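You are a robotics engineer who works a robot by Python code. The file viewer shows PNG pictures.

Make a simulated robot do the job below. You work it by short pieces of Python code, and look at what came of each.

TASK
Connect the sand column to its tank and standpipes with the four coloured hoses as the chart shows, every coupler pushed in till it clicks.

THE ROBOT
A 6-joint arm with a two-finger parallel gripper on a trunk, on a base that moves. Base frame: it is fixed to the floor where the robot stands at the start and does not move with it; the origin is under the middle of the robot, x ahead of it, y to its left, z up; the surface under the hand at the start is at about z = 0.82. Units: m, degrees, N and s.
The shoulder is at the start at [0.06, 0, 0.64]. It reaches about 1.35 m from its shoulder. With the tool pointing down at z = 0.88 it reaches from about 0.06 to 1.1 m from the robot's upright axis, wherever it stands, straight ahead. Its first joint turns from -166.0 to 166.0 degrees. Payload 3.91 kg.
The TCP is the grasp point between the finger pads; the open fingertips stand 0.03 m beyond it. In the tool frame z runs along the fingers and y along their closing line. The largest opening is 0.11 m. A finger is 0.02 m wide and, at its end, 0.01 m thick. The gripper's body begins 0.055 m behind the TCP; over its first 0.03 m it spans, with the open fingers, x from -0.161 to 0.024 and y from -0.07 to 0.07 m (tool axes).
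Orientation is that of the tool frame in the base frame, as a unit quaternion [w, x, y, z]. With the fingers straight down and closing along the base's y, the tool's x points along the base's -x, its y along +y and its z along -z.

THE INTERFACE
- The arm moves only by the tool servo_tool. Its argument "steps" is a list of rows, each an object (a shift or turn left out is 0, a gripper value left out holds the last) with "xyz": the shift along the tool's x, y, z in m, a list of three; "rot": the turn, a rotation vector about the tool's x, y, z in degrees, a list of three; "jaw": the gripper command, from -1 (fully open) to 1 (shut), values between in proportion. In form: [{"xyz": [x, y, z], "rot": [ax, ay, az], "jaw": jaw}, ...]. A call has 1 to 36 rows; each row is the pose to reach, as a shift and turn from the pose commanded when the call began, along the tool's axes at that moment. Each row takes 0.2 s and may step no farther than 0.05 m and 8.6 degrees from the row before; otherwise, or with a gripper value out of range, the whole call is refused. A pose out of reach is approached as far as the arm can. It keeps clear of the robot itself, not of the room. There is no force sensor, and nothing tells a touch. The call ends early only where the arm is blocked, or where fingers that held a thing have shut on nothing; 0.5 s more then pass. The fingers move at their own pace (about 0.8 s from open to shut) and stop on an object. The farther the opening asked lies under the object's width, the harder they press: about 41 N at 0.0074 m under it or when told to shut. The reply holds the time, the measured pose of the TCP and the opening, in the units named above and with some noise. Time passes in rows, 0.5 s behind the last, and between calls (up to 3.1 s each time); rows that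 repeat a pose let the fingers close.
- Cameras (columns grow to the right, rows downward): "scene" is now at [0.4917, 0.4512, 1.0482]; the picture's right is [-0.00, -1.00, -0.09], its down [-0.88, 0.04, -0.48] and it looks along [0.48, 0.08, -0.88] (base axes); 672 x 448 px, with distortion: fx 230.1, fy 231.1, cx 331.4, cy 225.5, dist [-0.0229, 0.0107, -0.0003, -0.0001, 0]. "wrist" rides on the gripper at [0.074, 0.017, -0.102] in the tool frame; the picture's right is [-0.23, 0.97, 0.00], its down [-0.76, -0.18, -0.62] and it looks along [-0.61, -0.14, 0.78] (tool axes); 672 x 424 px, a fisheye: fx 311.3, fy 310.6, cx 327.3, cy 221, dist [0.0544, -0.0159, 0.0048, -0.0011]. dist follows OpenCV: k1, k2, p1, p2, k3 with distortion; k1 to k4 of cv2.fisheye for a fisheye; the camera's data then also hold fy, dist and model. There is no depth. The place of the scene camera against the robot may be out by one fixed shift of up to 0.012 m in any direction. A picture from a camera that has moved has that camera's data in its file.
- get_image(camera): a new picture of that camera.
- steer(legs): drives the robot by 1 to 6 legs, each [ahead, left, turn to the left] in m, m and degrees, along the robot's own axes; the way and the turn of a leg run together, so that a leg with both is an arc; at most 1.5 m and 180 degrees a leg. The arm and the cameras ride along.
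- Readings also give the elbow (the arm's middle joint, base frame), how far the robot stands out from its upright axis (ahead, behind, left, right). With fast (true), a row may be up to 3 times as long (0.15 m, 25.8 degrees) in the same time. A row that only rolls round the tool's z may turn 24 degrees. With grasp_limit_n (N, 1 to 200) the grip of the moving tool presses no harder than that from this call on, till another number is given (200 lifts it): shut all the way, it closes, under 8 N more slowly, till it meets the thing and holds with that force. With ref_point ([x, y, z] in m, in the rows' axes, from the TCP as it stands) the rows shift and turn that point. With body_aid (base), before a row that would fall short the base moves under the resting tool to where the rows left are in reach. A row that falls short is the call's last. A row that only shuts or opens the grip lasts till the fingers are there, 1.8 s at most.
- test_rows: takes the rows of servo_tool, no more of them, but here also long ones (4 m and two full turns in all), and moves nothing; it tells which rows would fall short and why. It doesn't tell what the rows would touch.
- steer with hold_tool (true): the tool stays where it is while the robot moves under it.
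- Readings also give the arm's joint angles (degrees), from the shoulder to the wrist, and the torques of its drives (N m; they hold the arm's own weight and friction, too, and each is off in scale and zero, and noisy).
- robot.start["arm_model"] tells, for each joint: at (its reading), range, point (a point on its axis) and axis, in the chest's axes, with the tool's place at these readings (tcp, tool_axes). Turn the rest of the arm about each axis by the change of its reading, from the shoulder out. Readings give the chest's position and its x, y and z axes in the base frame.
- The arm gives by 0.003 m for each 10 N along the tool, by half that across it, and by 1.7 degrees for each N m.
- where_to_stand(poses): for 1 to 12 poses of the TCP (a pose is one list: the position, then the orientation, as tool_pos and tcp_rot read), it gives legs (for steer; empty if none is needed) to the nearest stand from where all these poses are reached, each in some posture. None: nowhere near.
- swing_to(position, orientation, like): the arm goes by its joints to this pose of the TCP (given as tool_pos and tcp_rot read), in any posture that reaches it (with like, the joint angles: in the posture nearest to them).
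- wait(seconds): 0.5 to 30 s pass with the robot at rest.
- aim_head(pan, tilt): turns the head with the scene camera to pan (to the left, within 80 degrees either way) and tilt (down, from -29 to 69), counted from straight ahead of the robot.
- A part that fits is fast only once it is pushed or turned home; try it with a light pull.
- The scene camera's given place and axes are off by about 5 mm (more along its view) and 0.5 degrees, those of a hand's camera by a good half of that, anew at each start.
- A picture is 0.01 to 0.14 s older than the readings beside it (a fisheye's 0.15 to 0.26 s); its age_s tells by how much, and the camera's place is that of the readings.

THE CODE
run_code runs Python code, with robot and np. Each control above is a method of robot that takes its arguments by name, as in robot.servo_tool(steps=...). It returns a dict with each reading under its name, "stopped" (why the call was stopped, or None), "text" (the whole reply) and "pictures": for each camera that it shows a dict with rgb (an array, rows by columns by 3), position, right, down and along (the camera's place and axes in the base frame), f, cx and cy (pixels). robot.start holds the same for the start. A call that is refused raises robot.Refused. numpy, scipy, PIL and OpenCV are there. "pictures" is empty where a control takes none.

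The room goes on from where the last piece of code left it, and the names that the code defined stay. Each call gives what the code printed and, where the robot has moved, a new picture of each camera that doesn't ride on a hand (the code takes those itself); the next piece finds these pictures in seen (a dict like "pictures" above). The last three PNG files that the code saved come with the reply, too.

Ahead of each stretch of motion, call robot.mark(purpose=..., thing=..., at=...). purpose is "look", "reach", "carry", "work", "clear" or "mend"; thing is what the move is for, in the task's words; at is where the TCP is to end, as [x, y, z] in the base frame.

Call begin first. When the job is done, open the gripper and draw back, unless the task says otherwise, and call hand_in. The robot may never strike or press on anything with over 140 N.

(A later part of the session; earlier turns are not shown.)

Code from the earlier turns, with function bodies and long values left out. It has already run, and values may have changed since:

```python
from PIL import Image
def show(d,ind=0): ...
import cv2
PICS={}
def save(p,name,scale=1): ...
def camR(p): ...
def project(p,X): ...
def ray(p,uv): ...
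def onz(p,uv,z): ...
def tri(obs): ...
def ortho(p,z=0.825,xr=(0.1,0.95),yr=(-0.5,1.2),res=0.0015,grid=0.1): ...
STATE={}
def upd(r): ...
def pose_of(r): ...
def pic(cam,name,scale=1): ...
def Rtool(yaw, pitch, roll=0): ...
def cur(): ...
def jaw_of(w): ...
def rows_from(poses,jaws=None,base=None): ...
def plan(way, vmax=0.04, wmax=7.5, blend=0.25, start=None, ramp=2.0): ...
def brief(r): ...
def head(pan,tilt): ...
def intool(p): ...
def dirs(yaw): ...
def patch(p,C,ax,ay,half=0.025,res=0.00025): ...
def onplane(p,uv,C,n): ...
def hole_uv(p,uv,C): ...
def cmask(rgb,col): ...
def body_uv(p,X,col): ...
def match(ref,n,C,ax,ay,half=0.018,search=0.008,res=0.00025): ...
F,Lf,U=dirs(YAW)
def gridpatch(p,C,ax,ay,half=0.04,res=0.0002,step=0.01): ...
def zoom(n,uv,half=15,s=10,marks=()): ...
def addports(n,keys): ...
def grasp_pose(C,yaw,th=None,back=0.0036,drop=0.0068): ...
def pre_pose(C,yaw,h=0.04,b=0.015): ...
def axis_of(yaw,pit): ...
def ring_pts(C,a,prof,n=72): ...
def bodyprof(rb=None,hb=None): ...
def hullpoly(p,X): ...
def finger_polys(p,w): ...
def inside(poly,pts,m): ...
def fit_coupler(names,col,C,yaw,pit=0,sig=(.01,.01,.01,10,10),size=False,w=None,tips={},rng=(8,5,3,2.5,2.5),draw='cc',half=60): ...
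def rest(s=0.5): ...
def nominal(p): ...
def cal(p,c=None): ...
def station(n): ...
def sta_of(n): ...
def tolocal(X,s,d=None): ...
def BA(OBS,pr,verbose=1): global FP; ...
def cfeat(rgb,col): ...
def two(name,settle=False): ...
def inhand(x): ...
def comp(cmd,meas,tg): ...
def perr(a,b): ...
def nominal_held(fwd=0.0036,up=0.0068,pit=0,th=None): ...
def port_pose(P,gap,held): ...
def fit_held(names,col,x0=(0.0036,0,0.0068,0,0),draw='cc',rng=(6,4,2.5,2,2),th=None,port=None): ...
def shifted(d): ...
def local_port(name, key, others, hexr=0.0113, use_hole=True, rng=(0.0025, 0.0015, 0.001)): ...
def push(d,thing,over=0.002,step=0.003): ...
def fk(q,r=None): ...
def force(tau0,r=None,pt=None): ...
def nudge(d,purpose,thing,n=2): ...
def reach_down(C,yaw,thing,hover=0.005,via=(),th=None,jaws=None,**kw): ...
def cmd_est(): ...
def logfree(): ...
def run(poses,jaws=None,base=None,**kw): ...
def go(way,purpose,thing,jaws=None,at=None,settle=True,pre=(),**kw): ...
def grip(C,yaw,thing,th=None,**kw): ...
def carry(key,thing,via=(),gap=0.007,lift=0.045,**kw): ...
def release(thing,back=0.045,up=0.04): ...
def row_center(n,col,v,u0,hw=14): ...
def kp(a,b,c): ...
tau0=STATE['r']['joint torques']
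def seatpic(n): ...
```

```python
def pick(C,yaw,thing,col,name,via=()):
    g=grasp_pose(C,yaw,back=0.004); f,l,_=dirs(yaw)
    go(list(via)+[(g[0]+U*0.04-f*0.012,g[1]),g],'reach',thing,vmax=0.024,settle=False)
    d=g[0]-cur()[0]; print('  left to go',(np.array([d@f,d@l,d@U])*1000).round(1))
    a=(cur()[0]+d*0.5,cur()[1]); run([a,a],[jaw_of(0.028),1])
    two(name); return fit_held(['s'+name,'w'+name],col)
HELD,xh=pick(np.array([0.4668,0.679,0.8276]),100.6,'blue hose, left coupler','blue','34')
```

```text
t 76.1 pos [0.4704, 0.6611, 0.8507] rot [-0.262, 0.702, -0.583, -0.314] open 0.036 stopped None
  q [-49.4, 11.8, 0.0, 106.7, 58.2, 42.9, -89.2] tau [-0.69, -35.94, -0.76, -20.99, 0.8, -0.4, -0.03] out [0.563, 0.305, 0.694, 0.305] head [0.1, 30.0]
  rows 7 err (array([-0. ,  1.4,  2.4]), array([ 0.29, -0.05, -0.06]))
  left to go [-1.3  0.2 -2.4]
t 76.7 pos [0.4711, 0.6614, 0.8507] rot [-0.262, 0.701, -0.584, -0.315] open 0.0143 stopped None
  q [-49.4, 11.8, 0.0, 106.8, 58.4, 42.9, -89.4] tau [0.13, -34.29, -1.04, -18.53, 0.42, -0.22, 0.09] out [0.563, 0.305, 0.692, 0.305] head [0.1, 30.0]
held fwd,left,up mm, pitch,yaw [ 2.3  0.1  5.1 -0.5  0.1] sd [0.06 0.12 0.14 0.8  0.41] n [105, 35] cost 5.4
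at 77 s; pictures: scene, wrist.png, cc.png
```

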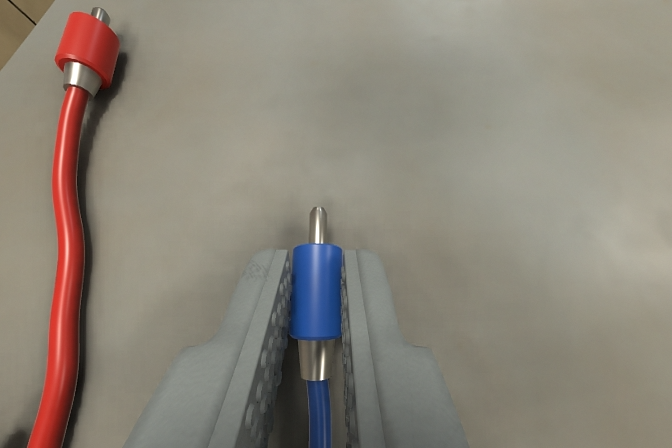

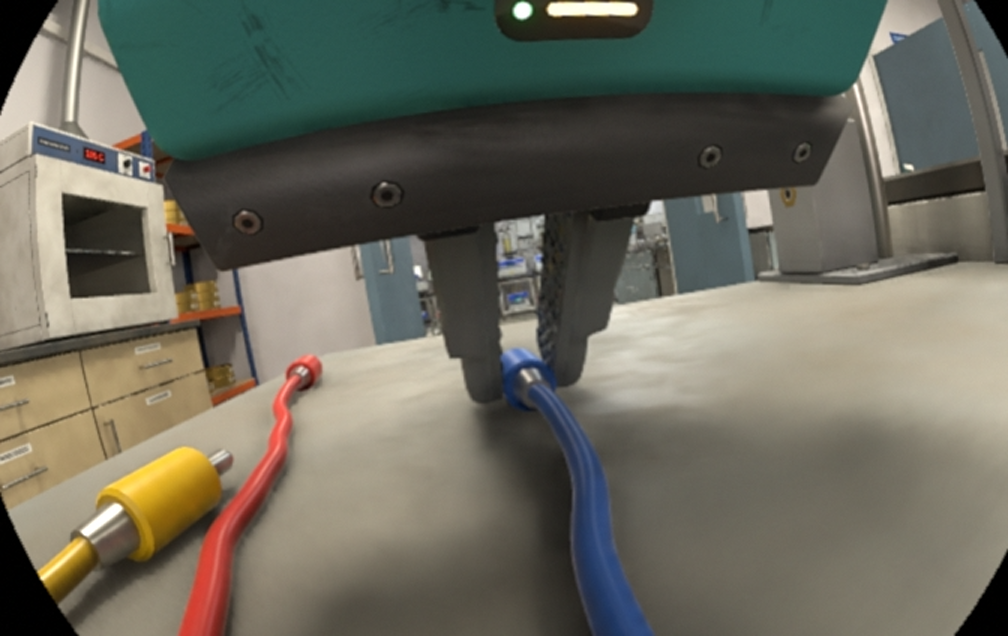

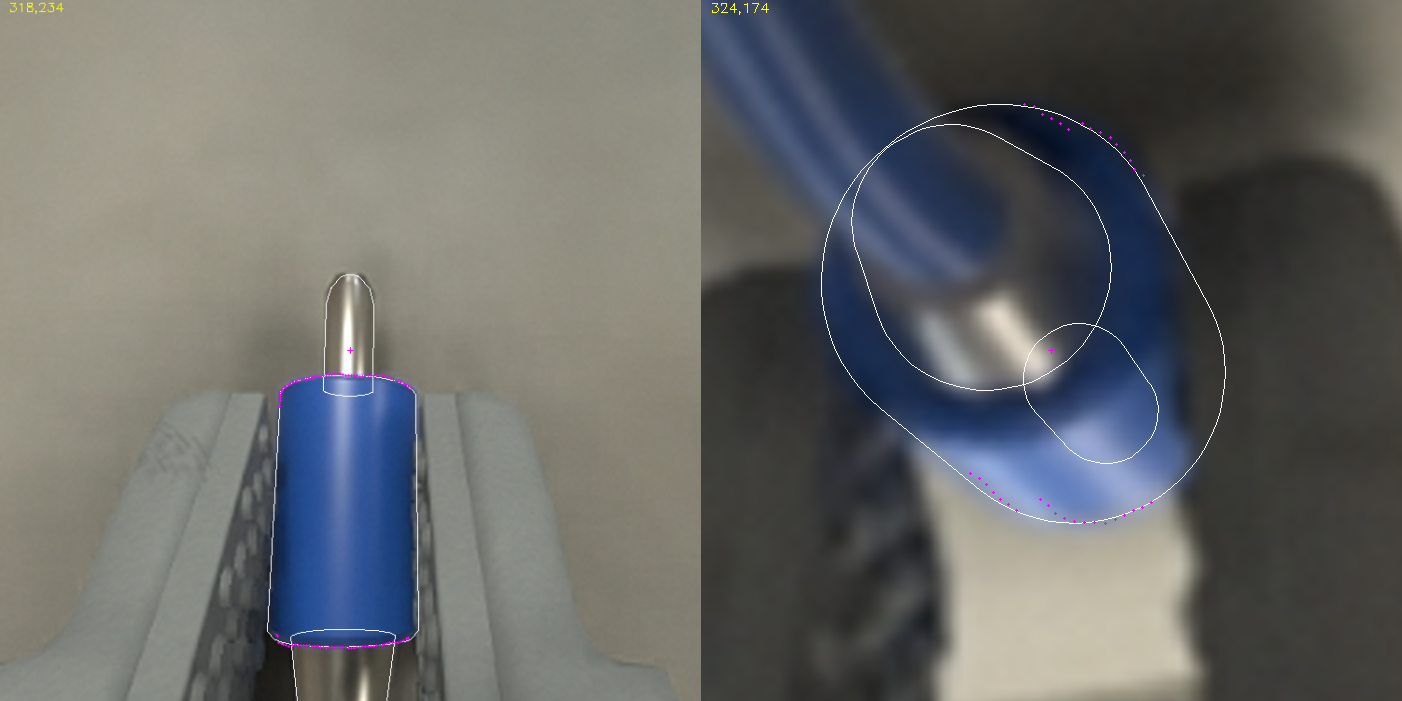

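```python
HELD=nominal_held(0.0023,0.0053,-0.3)
carry('TANK','blue hose, left coupler to TANK',lift=0.04,vmax=0.025)
brief(STATE['r'])
two('35')
Pl=local_port('35','TANK',[],rng=(0.004,0.002,0.001)); print(Pl)
HELD,xh=fit_held(['s35','w35'],'blue',(0.0023,0,0.0053,0,0),port=Pl,rng=(4,2.5,2,1.5))
```

```text
t 81.3 pos [0.6277, 0.8562, 0.9144] rot [0.408, -0.033, 0.912, 0.014] open 0.0143 stopped None
  q [-63.9, 36.3, 0.0, 62.1, -47.0, 61.8, 75.6] tau [0.08, -60.4, -0.76, -22.7, -0.88, -0.69, 0.09] out [0.658, 0.305, 0.911, 0.305] head [0.1, 30.0]
  rows 19 err (array([0.9, 0.8, 1.4]), array([-0.09,  0.09,  0.02]))
t 81.8 pos [0.6278, 0.8562, 0.9144] rot [0.408, -0.033, 0.912, 0.014] open 0.0143 stopped None
  q [-63.9, 36.3, 0.0, 62.1, -47.0, 61.8, 75.6] tau [-0.71, -61.36, -0.51, -22.15, -1.01, -0.57, 0.1] out [0.658, 0.305, 0.911, 0.305] head [0.1, 30.0]
station err [ 1.5  0.2  0.4  0.  -0.1  0. ] hex resid mm mean -0.01 sd 0.11 n 42 []
[0.6802 0.8593 0.8913]
held fwd,left,up mm, pitch,yaw [2.2 0.4 4.9 1.9 0.5] sd [0.06 0.12 0.14 0.8  0.43] n [110, 35] cost 10.2
port from tip: ahead,left,up mm [ 7.7 -1.2 -1.5] axis yaw,pitch [0.5 2.1]
at 82 s; pictures: scene, wrist.png, cc.png
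```

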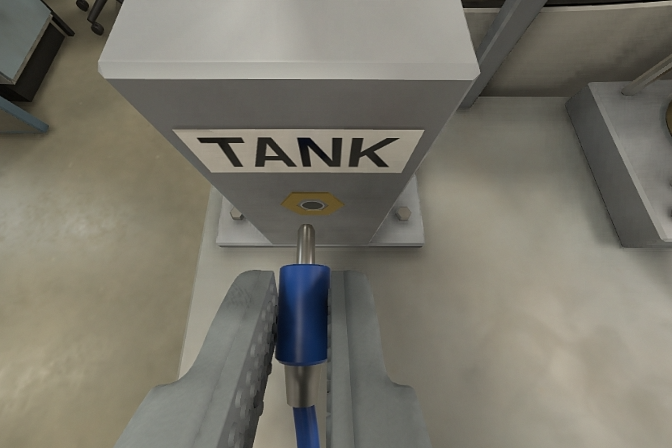

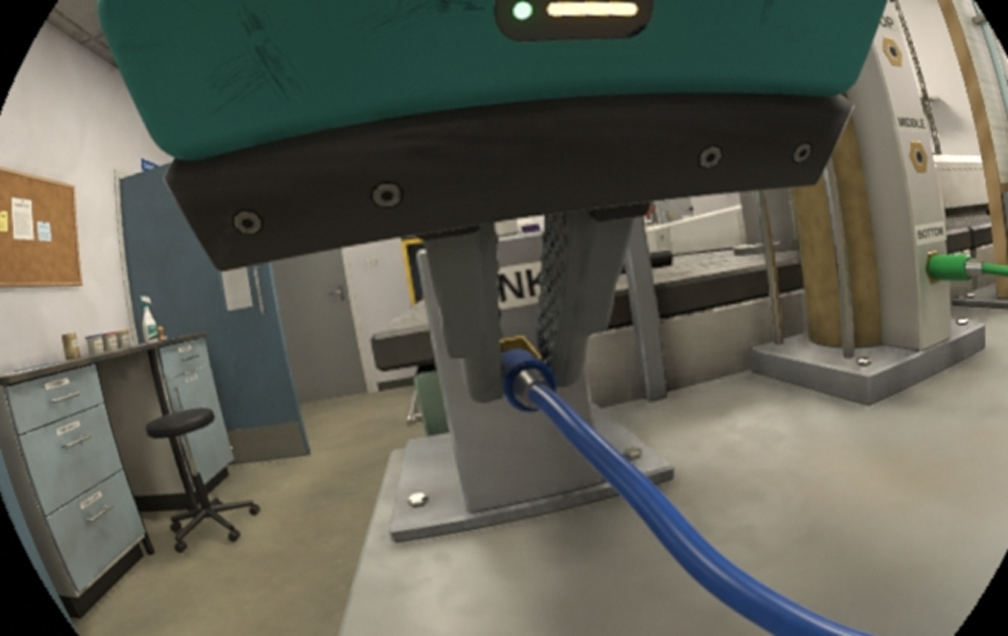

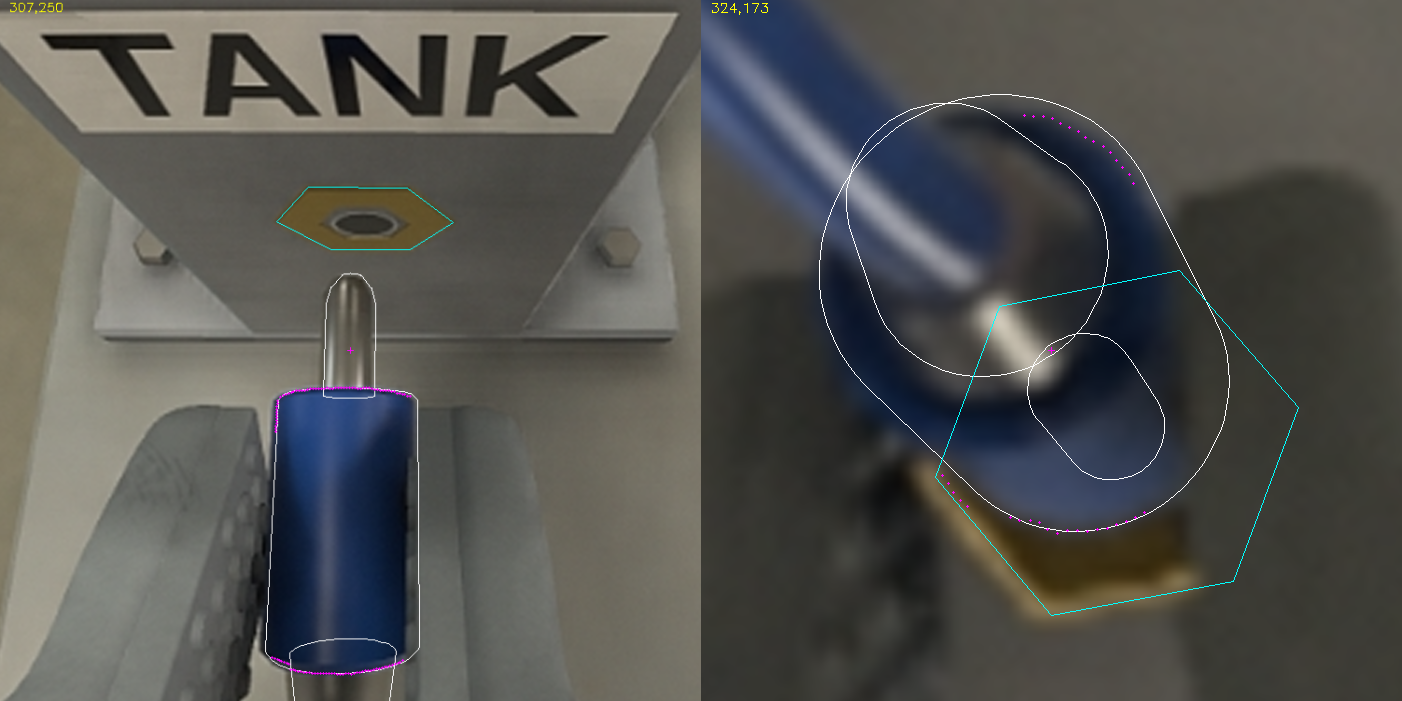

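```python
tau0=STATE['r']['joint torques']
push((0.0077,-0.0013,-0.0014),'blue coupler into TANK',over=0.0062); force(tau0); print(perr(cmd_est(),cur()))
seatpic('36')
```

```text
t 84.1 pos [0.6502, 0.8556, 0.9129] rot [0.404, -0.034, 0.914, 0.015] open 0.0143 stopped None
  q [-62.6, 37.7, 0.0, 59.6, -45.7, 61.8, 73.5] tau [8.66, -59.88, -0.78, -24.25, -2.51, -1.4, 0.04] out [0.68, 0.305, 0.91, 0.305] head [0.1, 30.0]
  short by ahead,left,up [-5.6 -0.9 -0.1] [0.04 0.51 0.15]
  force by hand ahead,left,up N [12.   1.1  0.2] resid [2.4]
(array([ 4.8,  0.7, -1.1]), array([ 0.03, -0.58, -0.16]))
at 84 s; pictures: scene, wrist.png, cc.png
```

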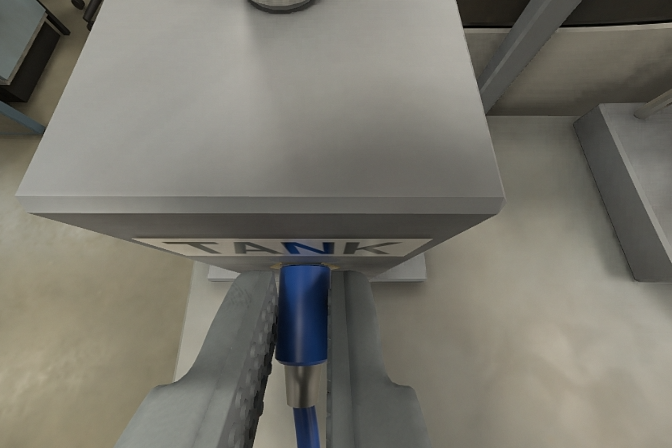

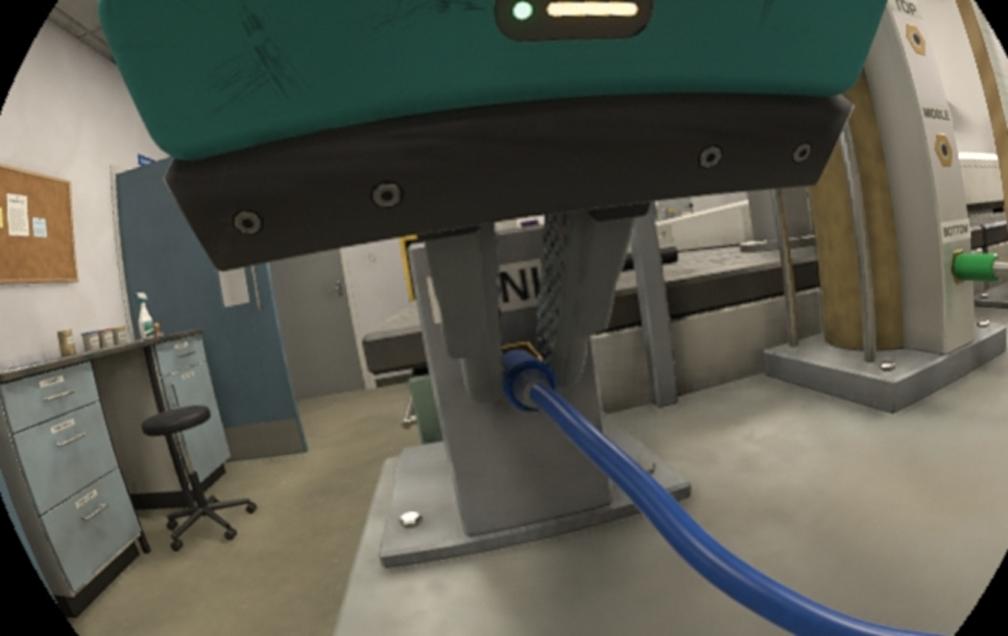

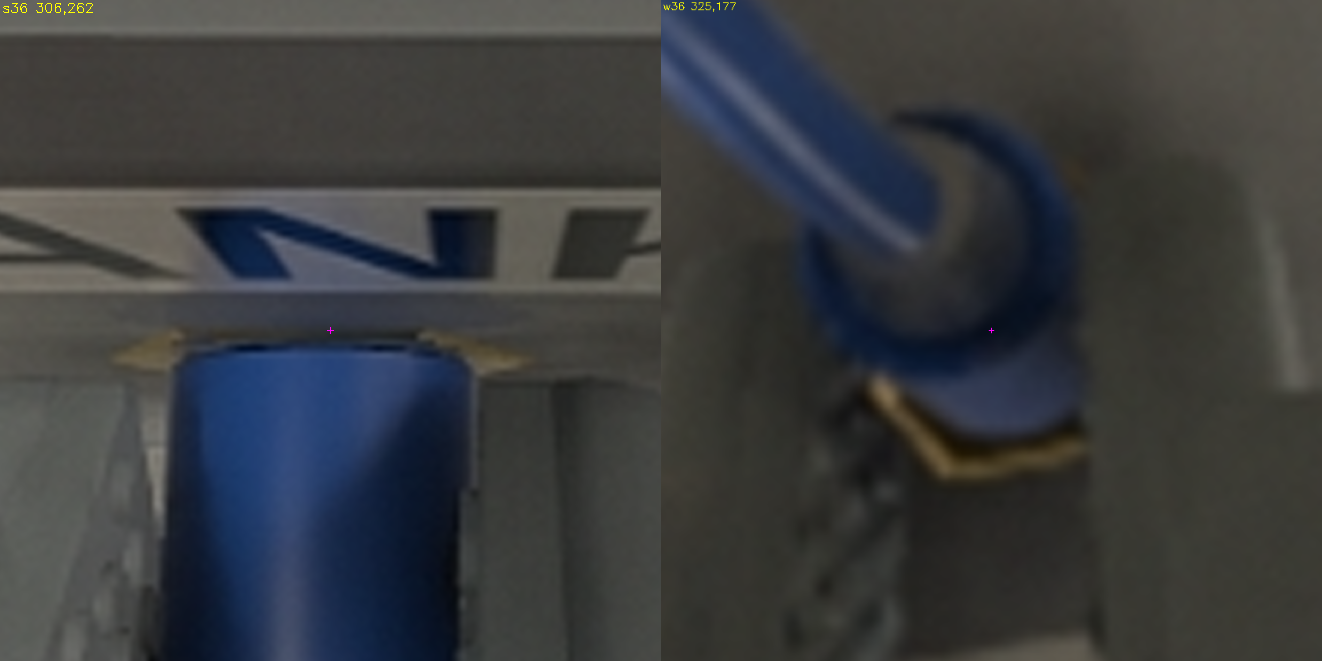

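```python
nudge((-0.009,0,0),'work','light pull on the blue coupler in TANK',3); force(tau0); print(perr(cmd_est(),cur()))
two('37')
Image.fromarray(np.hstack([zoom(n,(305,265),40,5) for n in('s36','s37')])).save('cc.png')
import os; os.remove('wrist.png')
```

```text
t 85.0 pos [0.6506, 0.8561, 0.9129] rot [0.411, -0.035, 0.911, 0.018] open 0.0143 stopped None
  q [-62.8, 37.2, 0.0, 60.8, -46.9, 60.7, 74.5] tau [-3.34, -61.94, -0.58, -19.9, 0.08, 1.43, 0.1] out [0.679, 0.305, 0.91, 0.305] head [0.1, 30.0]
  moved [0.4 0.5 0. ]
  force by hand ahead,left,up N [-8.9 -6.7 -1.5] resid [2.]
(array([-4.6, -0.4, -1.2]), array([-0.27,  0.28, -0.41]))
at 85 s; pictures: scene, cc.png
```

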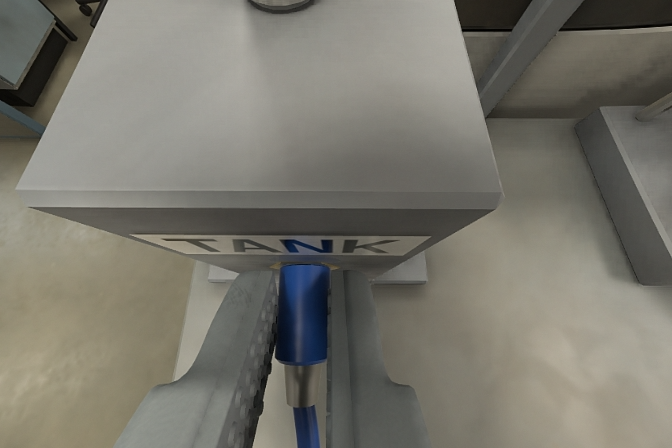

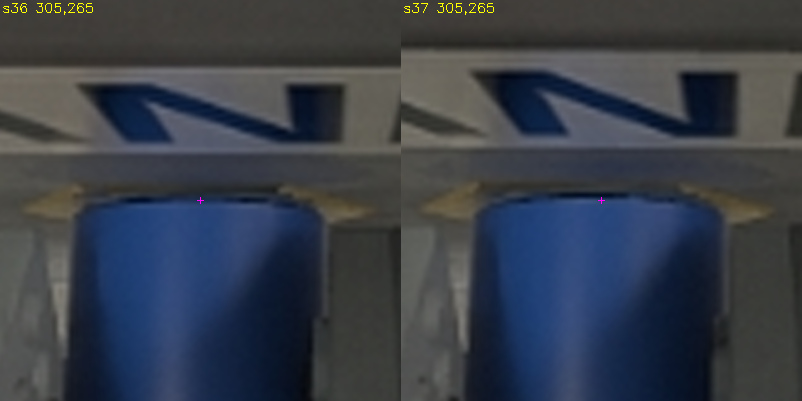

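```python
release('blue coupler in TANK')
two('38')
go([(np.array([0.54,0.68,0.985]),Rtool(-25,48)),(np.array([0.50,0.41,0.95]),Rtool(-78,48))],'reach','blue hose, right coupler')
two('39')
Image.fromarray(np.hstack([PICS['s38']['rgb'],cv2.resize(ortho(cal('s39'),0.828,(0.37,0.67),(0.1,0.55),0.00067,0.05),(672,448))])).save('cc.png')
```

```text
t 86.8 pos [0.6065, 0.8512, 0.9523] rot [0.407, -0.031, 0.913, 0.017] open 0.0363 stopped None
  q [-65.0, 34.4, 0.0, 61.3, -46.1, 64.4, 74.5] tau [-0.62, -58.96, -0.61, -22.12, -0.88, -0.56, 0.04] out [0.636, 0.305, 0.905, 0.305] head [0.1, 30.0]
t 90.3 pos [0.4999, 0.4129, 0.9511] rot [0.317, 0.576, 0.71, -0.253] open 0.0363 stopped None
  q [-54.1, 10.6, 0.0, 97.1, -35.0, 105.4, 133.1] tau [0.25, -35.05, -0.76, -20.72, -0.77, 0.47, 0.11] out [0.549, 0.305, 0.63, 0.305] head [0.1, 30.0]
  rows 15 err (array([-0.3,  2.2,  3. ]), array([ 0.11, -0.27, -0.05]))
at 91 s; pictures: scene, wrist.png, cc.png
```

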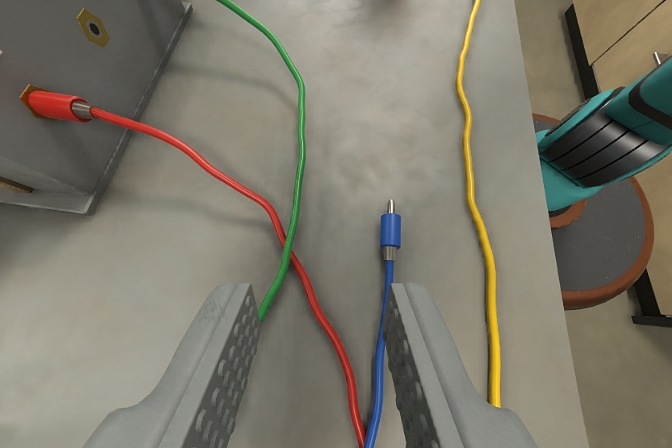

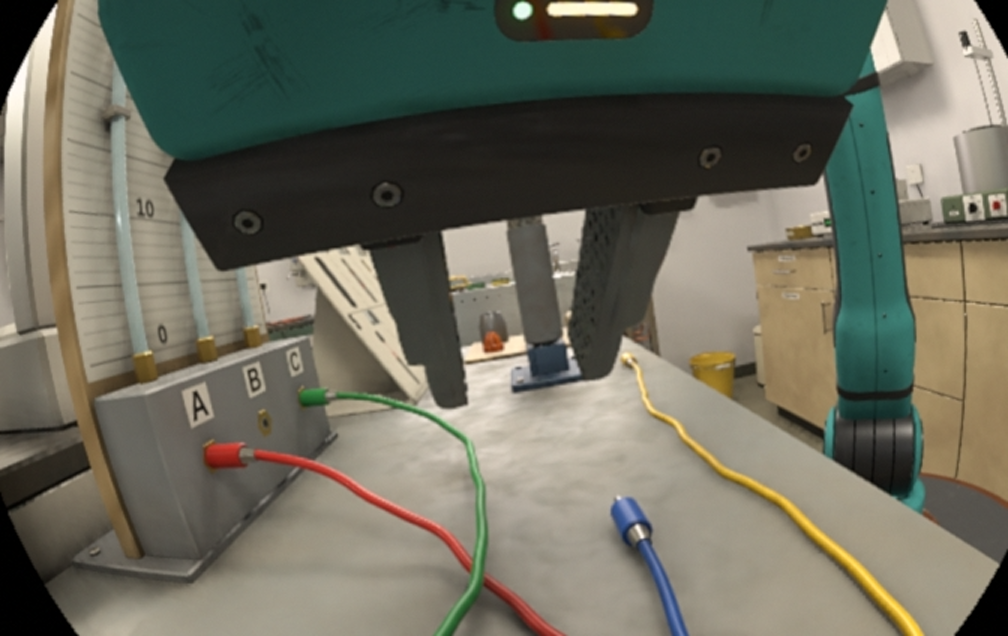

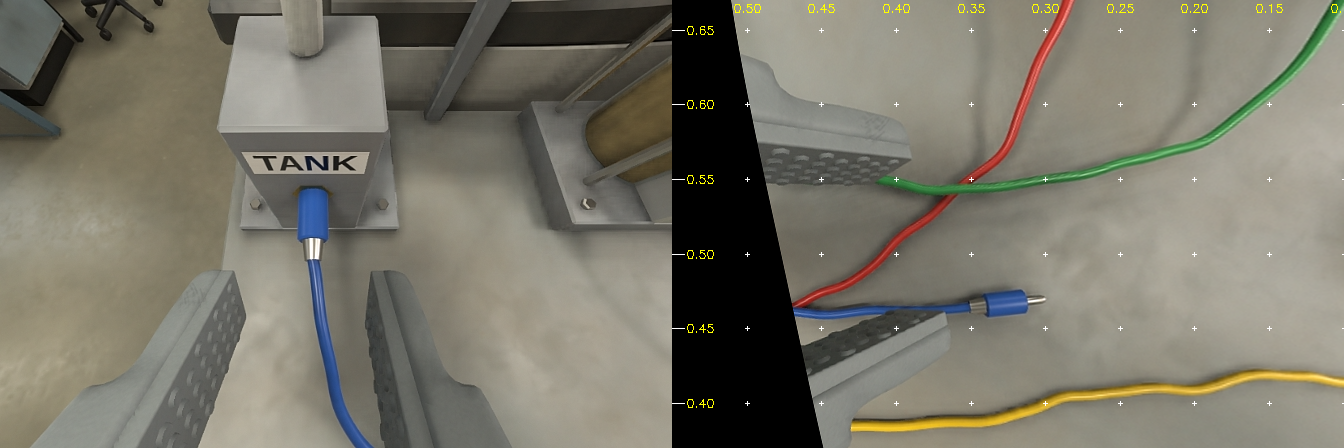

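```python
x=fit_coupler(['s39','w39'],'blue',np.array([0.467,0.326,0.828]),-84,sig=(.01,.01,.001,10,2),rng=(6,4,3,2.5,2.5),half=40,draw='fit')
def pick(C,yaw,thing,col,name,via=(),jaws=None):
    g=grasp_pose(C,yaw,back=0.0042); f,l,_=dirs(yaw)
    go(list(via)+[(g[0]+U*0.04-f*0.012,g[1]),g],'reach',thing,vmax=0.024,settle=False,jaws=jaws)
    d=g[0]-cur()[0]; print('  left to go',(np.array([d@f,d@l,d@U])*1000).round(1))
    a=(cur()[0]+d*0.9,cur()[1]); run([a,a],[jaw_of(min(0.028,STATE['r']['opening'])),1])
    two(name); return fit_held(['s'+name,'w'+name],col)
assert np.linalg.norm(x[:3]-[0.467,0.326,0.828])<0.004 and abs(x[3]+84)<4
HELD,xh=pick(np.r_[x[:2],(x[2]+0.828)/2],x[3],'blue hose, right coupler','blue','40')
```

```text
fit blue [0.4671 0.3279 0.8282] yaw -83.7 pitch 0.3  sd [0.0001 0.0004 0.0005 0.9611 1.7598] n [58, 48] cost 6.2
t 92.9 pos [0.4643, 0.3471, 0.8467] rot [0.303, 0.61, 0.681, -0.269] open 0.0363 stopped None
  q [-52.3, 8.1, 0.0, 111.7, -31.4, 97.2, 142.8] tau [0.12, -31.33, -0.55, -18.92, -0.67, 0.54, 0.12] out [0.516, 0.305, 0.568, 0.305] head [0.1, 30.0]
  rows 8 err (array([-0.6, -0.5, -2.1]), array([ 0.22, -0.17,  0.12]))
  left to go [-0.4  0.7  2.1]
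t 93.5 pos [0.4638, 0.3482, 0.8489] rot [0.302, 0.611, 0.68, -0.27] open 0.0142 stopped None
  q [-52.3, 8.2, 0.0, 111.5, -31.4, 97.4, 142.7] tau [-0.62, -31.5, -0.58, -19.37, -0.7, 0.73, 0.1] out [0.517, 0.305, 0.569, 0.305] head [0.1, 30.0]
held fwd,left,up mm, pitch,yaw [ 3.8  0.4  6.7 -1.3  0.3] sd [0.07 0.1  0.13 0.9  0.4 ] n [120, 34] cost 9.9
at 94 s; pictures: scene, fit.png, wrist.png, cc.png
```

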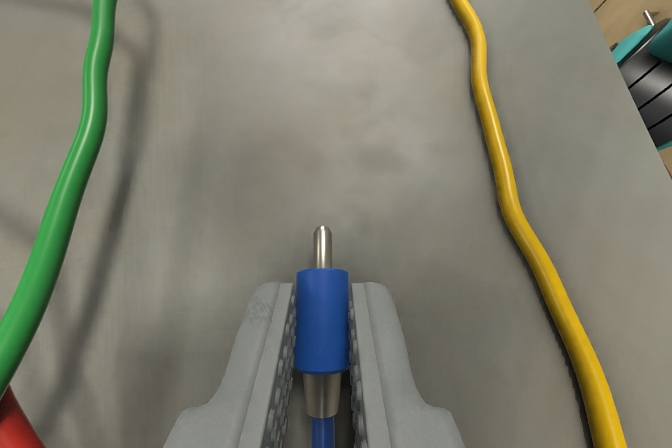

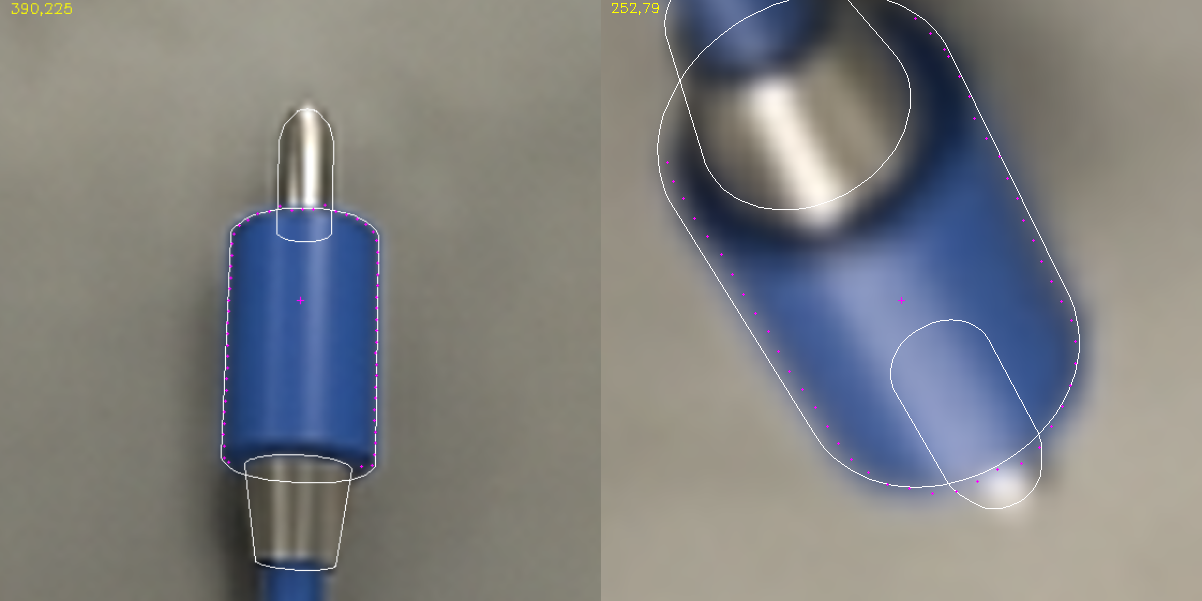

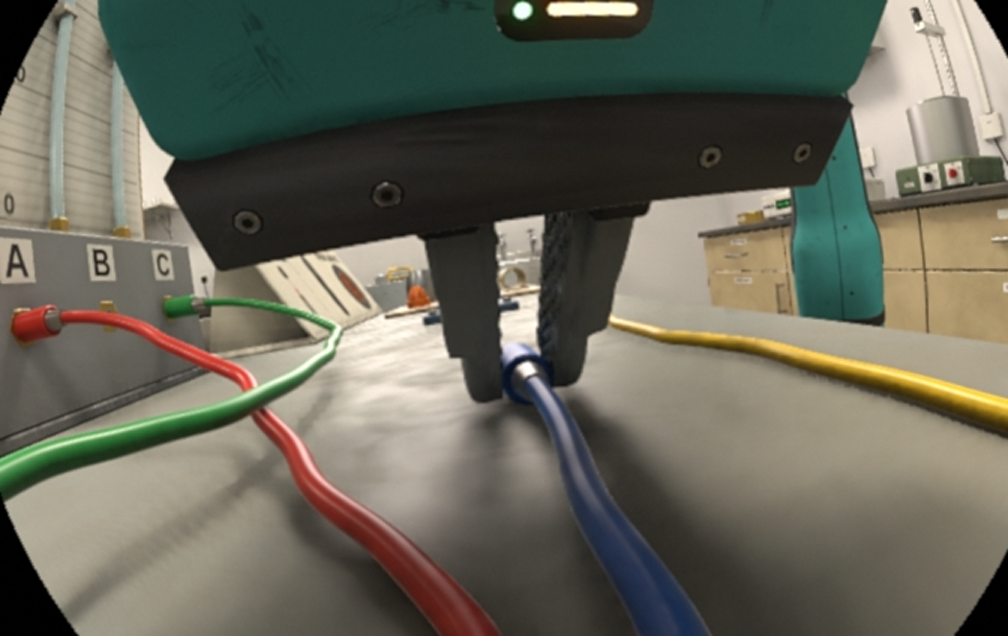

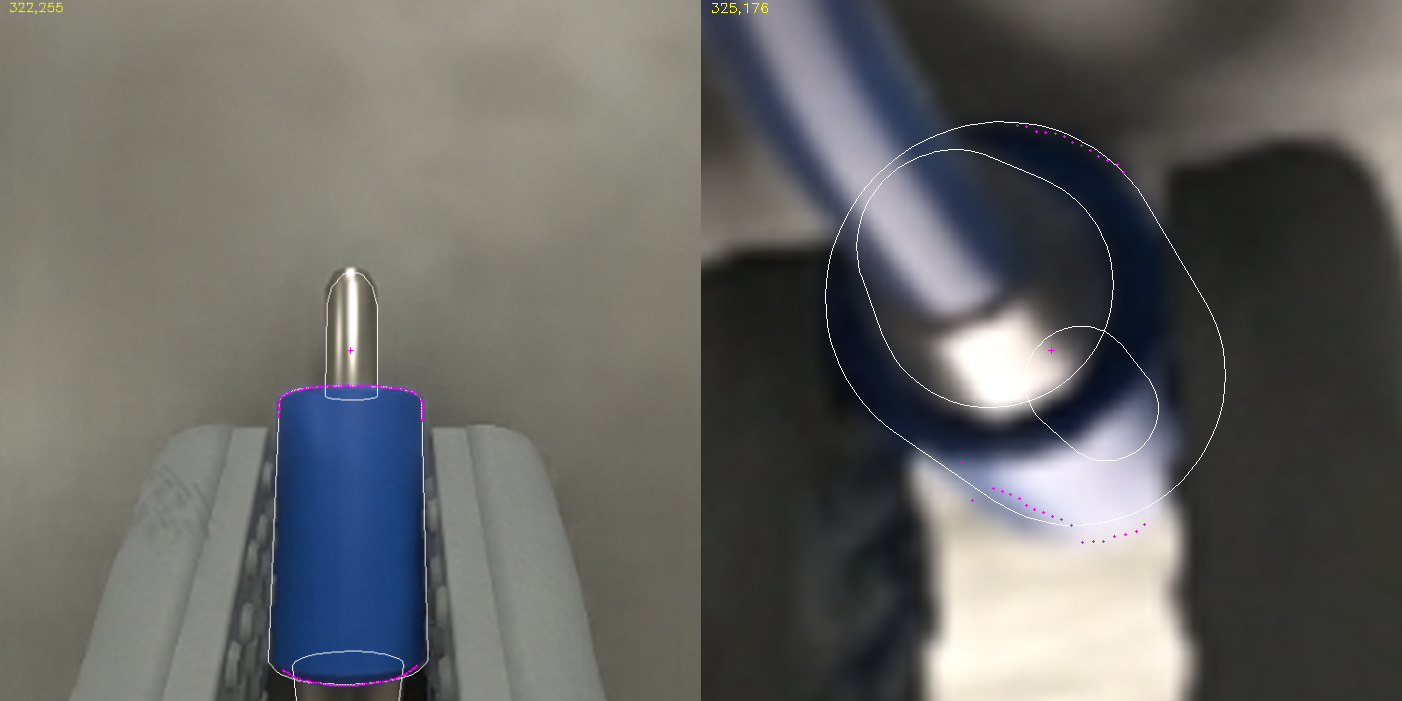

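```python
HELD=nominal_held(0.004,0.0068,0)
carry('INLET','blue hose, right coupler to INLET',via=[(np.array([0.495,0.45,1.02]),Rtool(-52,48))],lift=0.02,vmax=0.028)
brief(STATE['r'])
two('41')
Pl=local_port('41','INLET',['TOP'],rng=(0.004,0.002,0.001)); print(Pl)
HELD,xh=fit_held(['s41','w41'],'blue',(0.004,0,0.0068,0,0),port=Pl,rng=(4,2.5,2,1.5))
```

```text
t 97.9 pos [0.6439, 0.586, 1.1317] rot [0.407, -0.034, 0.913, 0.013] open 0.0142 stopped None
  q [-53.2, 12.0, 0.0, 76.5, -39.7, 62.0, 58.8] tau [0.31, -37.36, -0.75, -22.46, -0.85, -0.79, 0.14] out [0.674, 0.305, 0.643, 0.305] head [0.1, 30.0]
  rows 19 err (array([ 0.2, -0. ,  0.6]), array([-0.18, -0.06, -0.03]))
t 98.4 pos [0.6441, 0.586, 1.1315] rot [0.407, -0.033, 0.913, 0.013] open 0.0142 stopped None
  q [-53.2, 12.1, 0.0, 76.4, -39.7, 62.0, 58.8] tau [-0.61, -38.62, -0.57, -22.42, -0.81, -0.78, 0.13] out [0.674, 0.305, 0.643, 0.305] head [0.1, 30.0]
station err [ 1.5  0.8  1.  -0.8 -0.1  0.1] hex resid mm mean -0.02 sd 0.34 n 42 [array([0.5, 0. ])]
[0.6989 0.5906 1.1112]
held fwd,left,up mm, pitch,yaw [3.8 0.5 6.6 2.7 0.1] sd [0.06 0.11 0.14 0.84 0.42] n [113, 27] cost 6.1
port from tip: ahead,left,up mm [ 8.5  0.3 -0.7] axis yaw,pitch [0.  2.8]
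at 98 s; pictures: scene, wrist.png, cc.png
```

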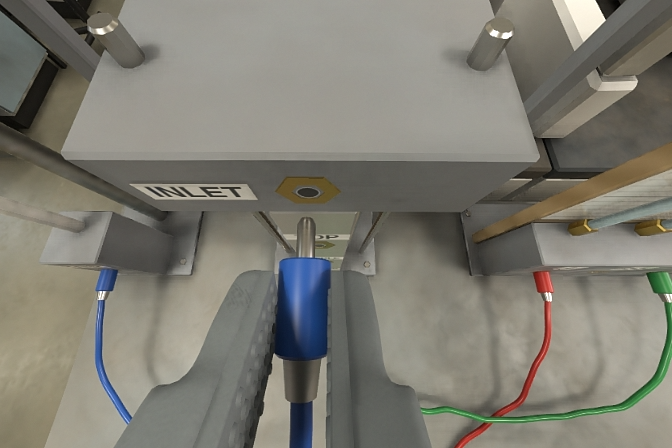

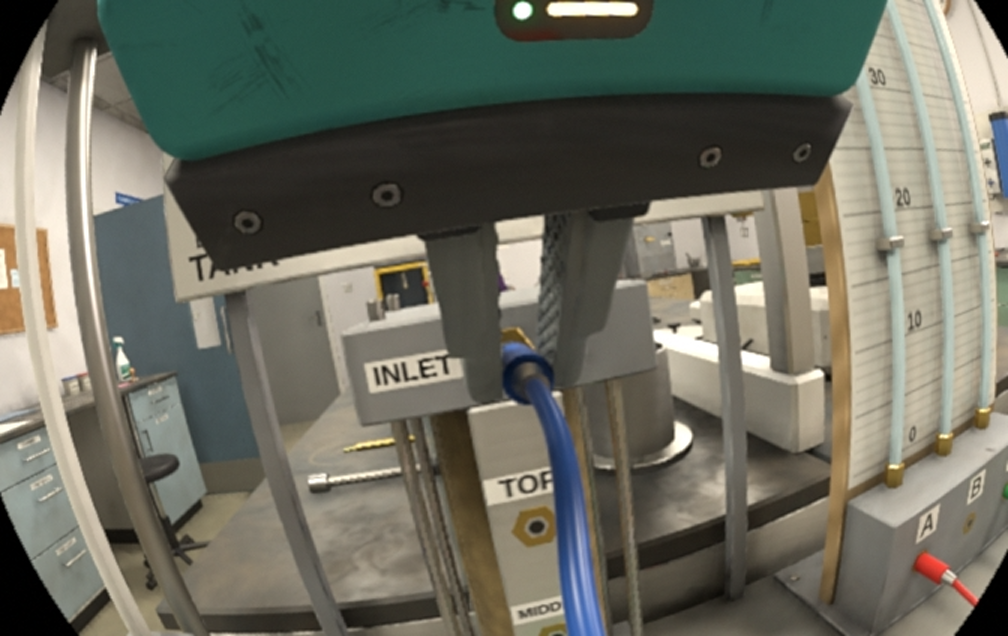

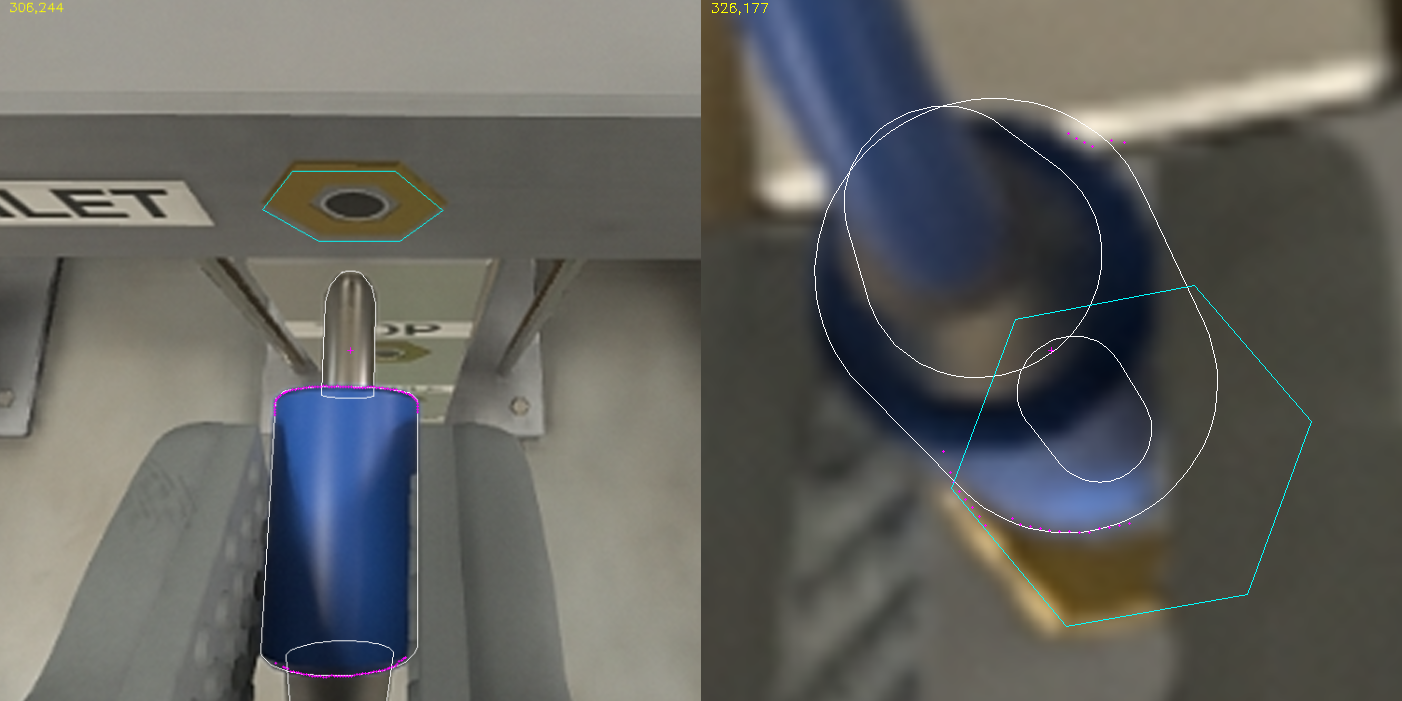

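```python
tau0=STATE['r']['joint torques']
push((0.0092,0.0002,-0.0004),'blue coupler into INLET',over=0.006); force(tau0); print(perr(cmd_est(),cur()))
seatpic('42'); os.remove('wrist.png')
```

```text
t 100.7 pos [0.6678, 0.5865, 1.1301] rot [0.403, -0.032, 0.914, 0.012] open 0.0142 stopped None
  q [-51.6, 14.0, 0.0, 73.7, -38.3, 62.1, 56.7] tau [5.05, -36.28, -0.61, -24.04, -2.19, -2.77, 0.15] out [0.698, 0.305, 0.646, 0.305] head [0.1, 30.0]
  short by ahead,left,up [-5.5 -1.4 -1. ] [-0.07  0.46 -0.15]
  force by hand ahead,left,up N [12.9  2.8  1.8] resid [3.5]
(array([5.2, 2. , 0.5]), array([ 0.21, -0.43,  0.16]))
at 101 s; pictures: scene, cc.png
```

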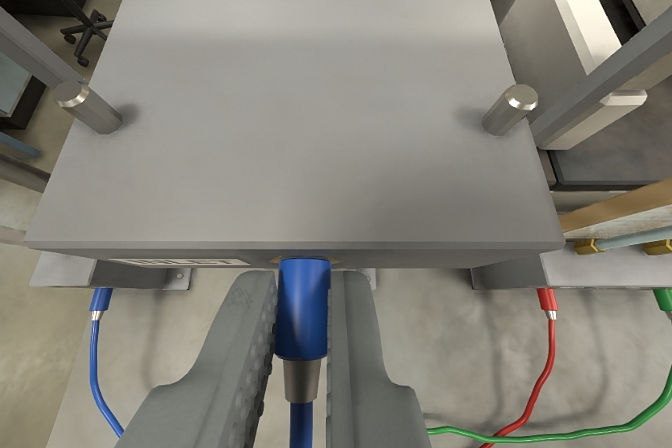

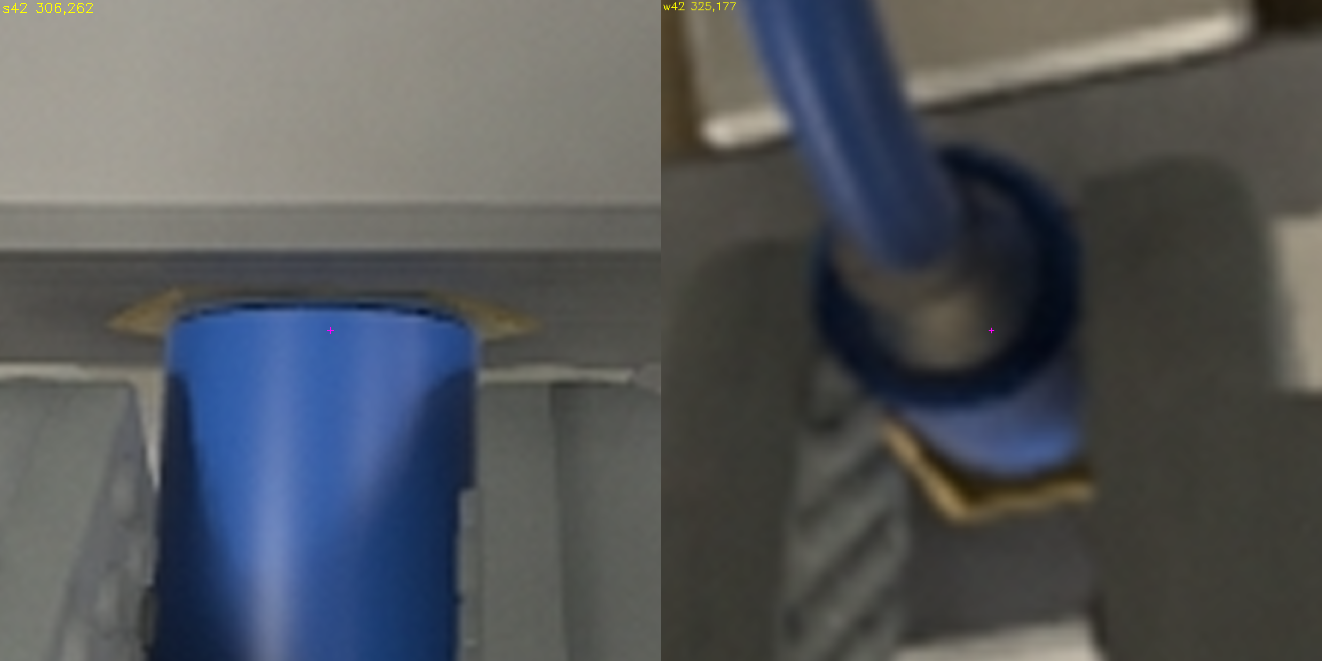

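```python
nudge((-0.009,0,0),'work','light pull on the blue coupler in INLET',3); force(tau0); print(perr(cmd_est(),cur()))
two('43')
Image.fromarray(np.hstack([zoom(n,(305,265),40,5) for n in('s42','s43')])).save('cc.png'); os.remove('wrist.png')
```

```text
t 101.5 pos [0.6684, 0.588, 1.1293] rot [0.41, -0.034, 0.912, 0.014] open 0.0142 stopped None
  q [-51.9, 13.4, 0.0, 74.7, -39.4, 60.9, 57.7] tau [-3.7, -40.87, -0.57, -19.43, 0.32, 0.78, 0.07] out [0.697, 0.305, 0.645, 0.305] head [0.1, 30.0]
  moved [ 0.7  1.5 -0.8]
  force by hand ahead,left,up N [-9.3 -2.8 -2.6] resid [0.9]
(array([-4.3, -0.2,  1.3]), array([ 0.06,  0.39, -0.14]))
at 102 s; pictures: scene, cc.png
```

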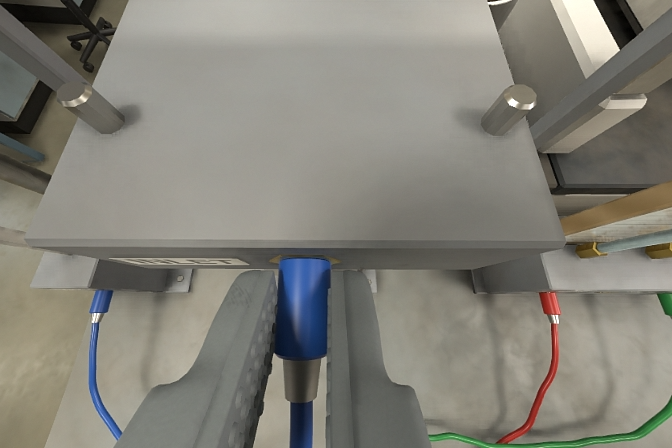

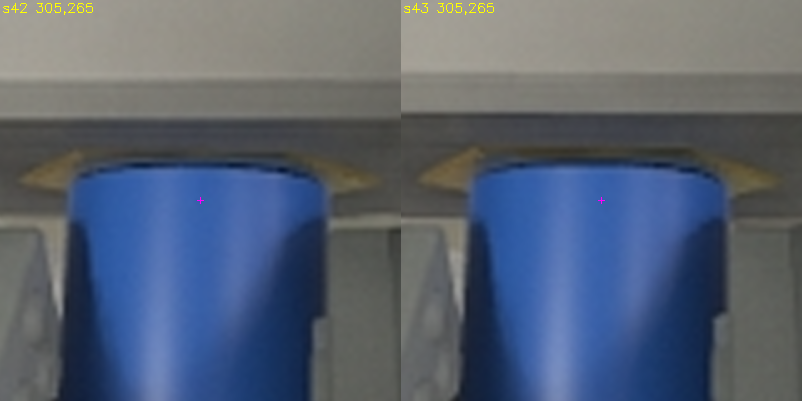

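```python
release('blue coupler in INLET')
two('44')
go([(np.array([0.50,0.56,1.175]),Rtool(12,48)),(np.array([0.39,0.53,1.10]),Rtool(35,48))],'reach','yellow hose, left coupler')
two('45')
Image.fromarray(np.hstack([PICS['s44']['rgb'],np.pad(PICS['w44']['rgb'][::-1,::-1],((0,24),(0,0),(0,0)))])).save('cc.png')
```

```text
t 103.5 pos [0.6226, 0.5856, 1.1688] rot [0.408, -0.035, 0.912, 0.014] open 0.0359 stopped None
  q [-54.5, 11.2, 0.0, 73.4, -39.0, 65.6, 57.2] tau [-0.26, -36.95, -0.66, -21.66, -0.84, -0.84, 0.06] out [0.653, 0.305, 0.641, 0.305] head [0.1, 30.0]
t 106.1 pos [0.3896, 0.5305, 1.1016] rot [0.389, -0.274, 0.871, 0.125] open 0.0359 stopped None
  q [-65.2, -10.5, 0.0, 104.5, -30.9, 46.3, 43.8] tau [0.11, -15.08, -0.67, -22.09, -0.62, -1.1, 0.1] out [0.432, 0.305, 0.572, 0.305] head [0.1, 30.0]
  rows 10 err (array([-0.4,  0. ,  1.2]), array([0.21, 0.04, 0.01]))
at 107 s; pictures: scene, wrist.png, cc.png
```

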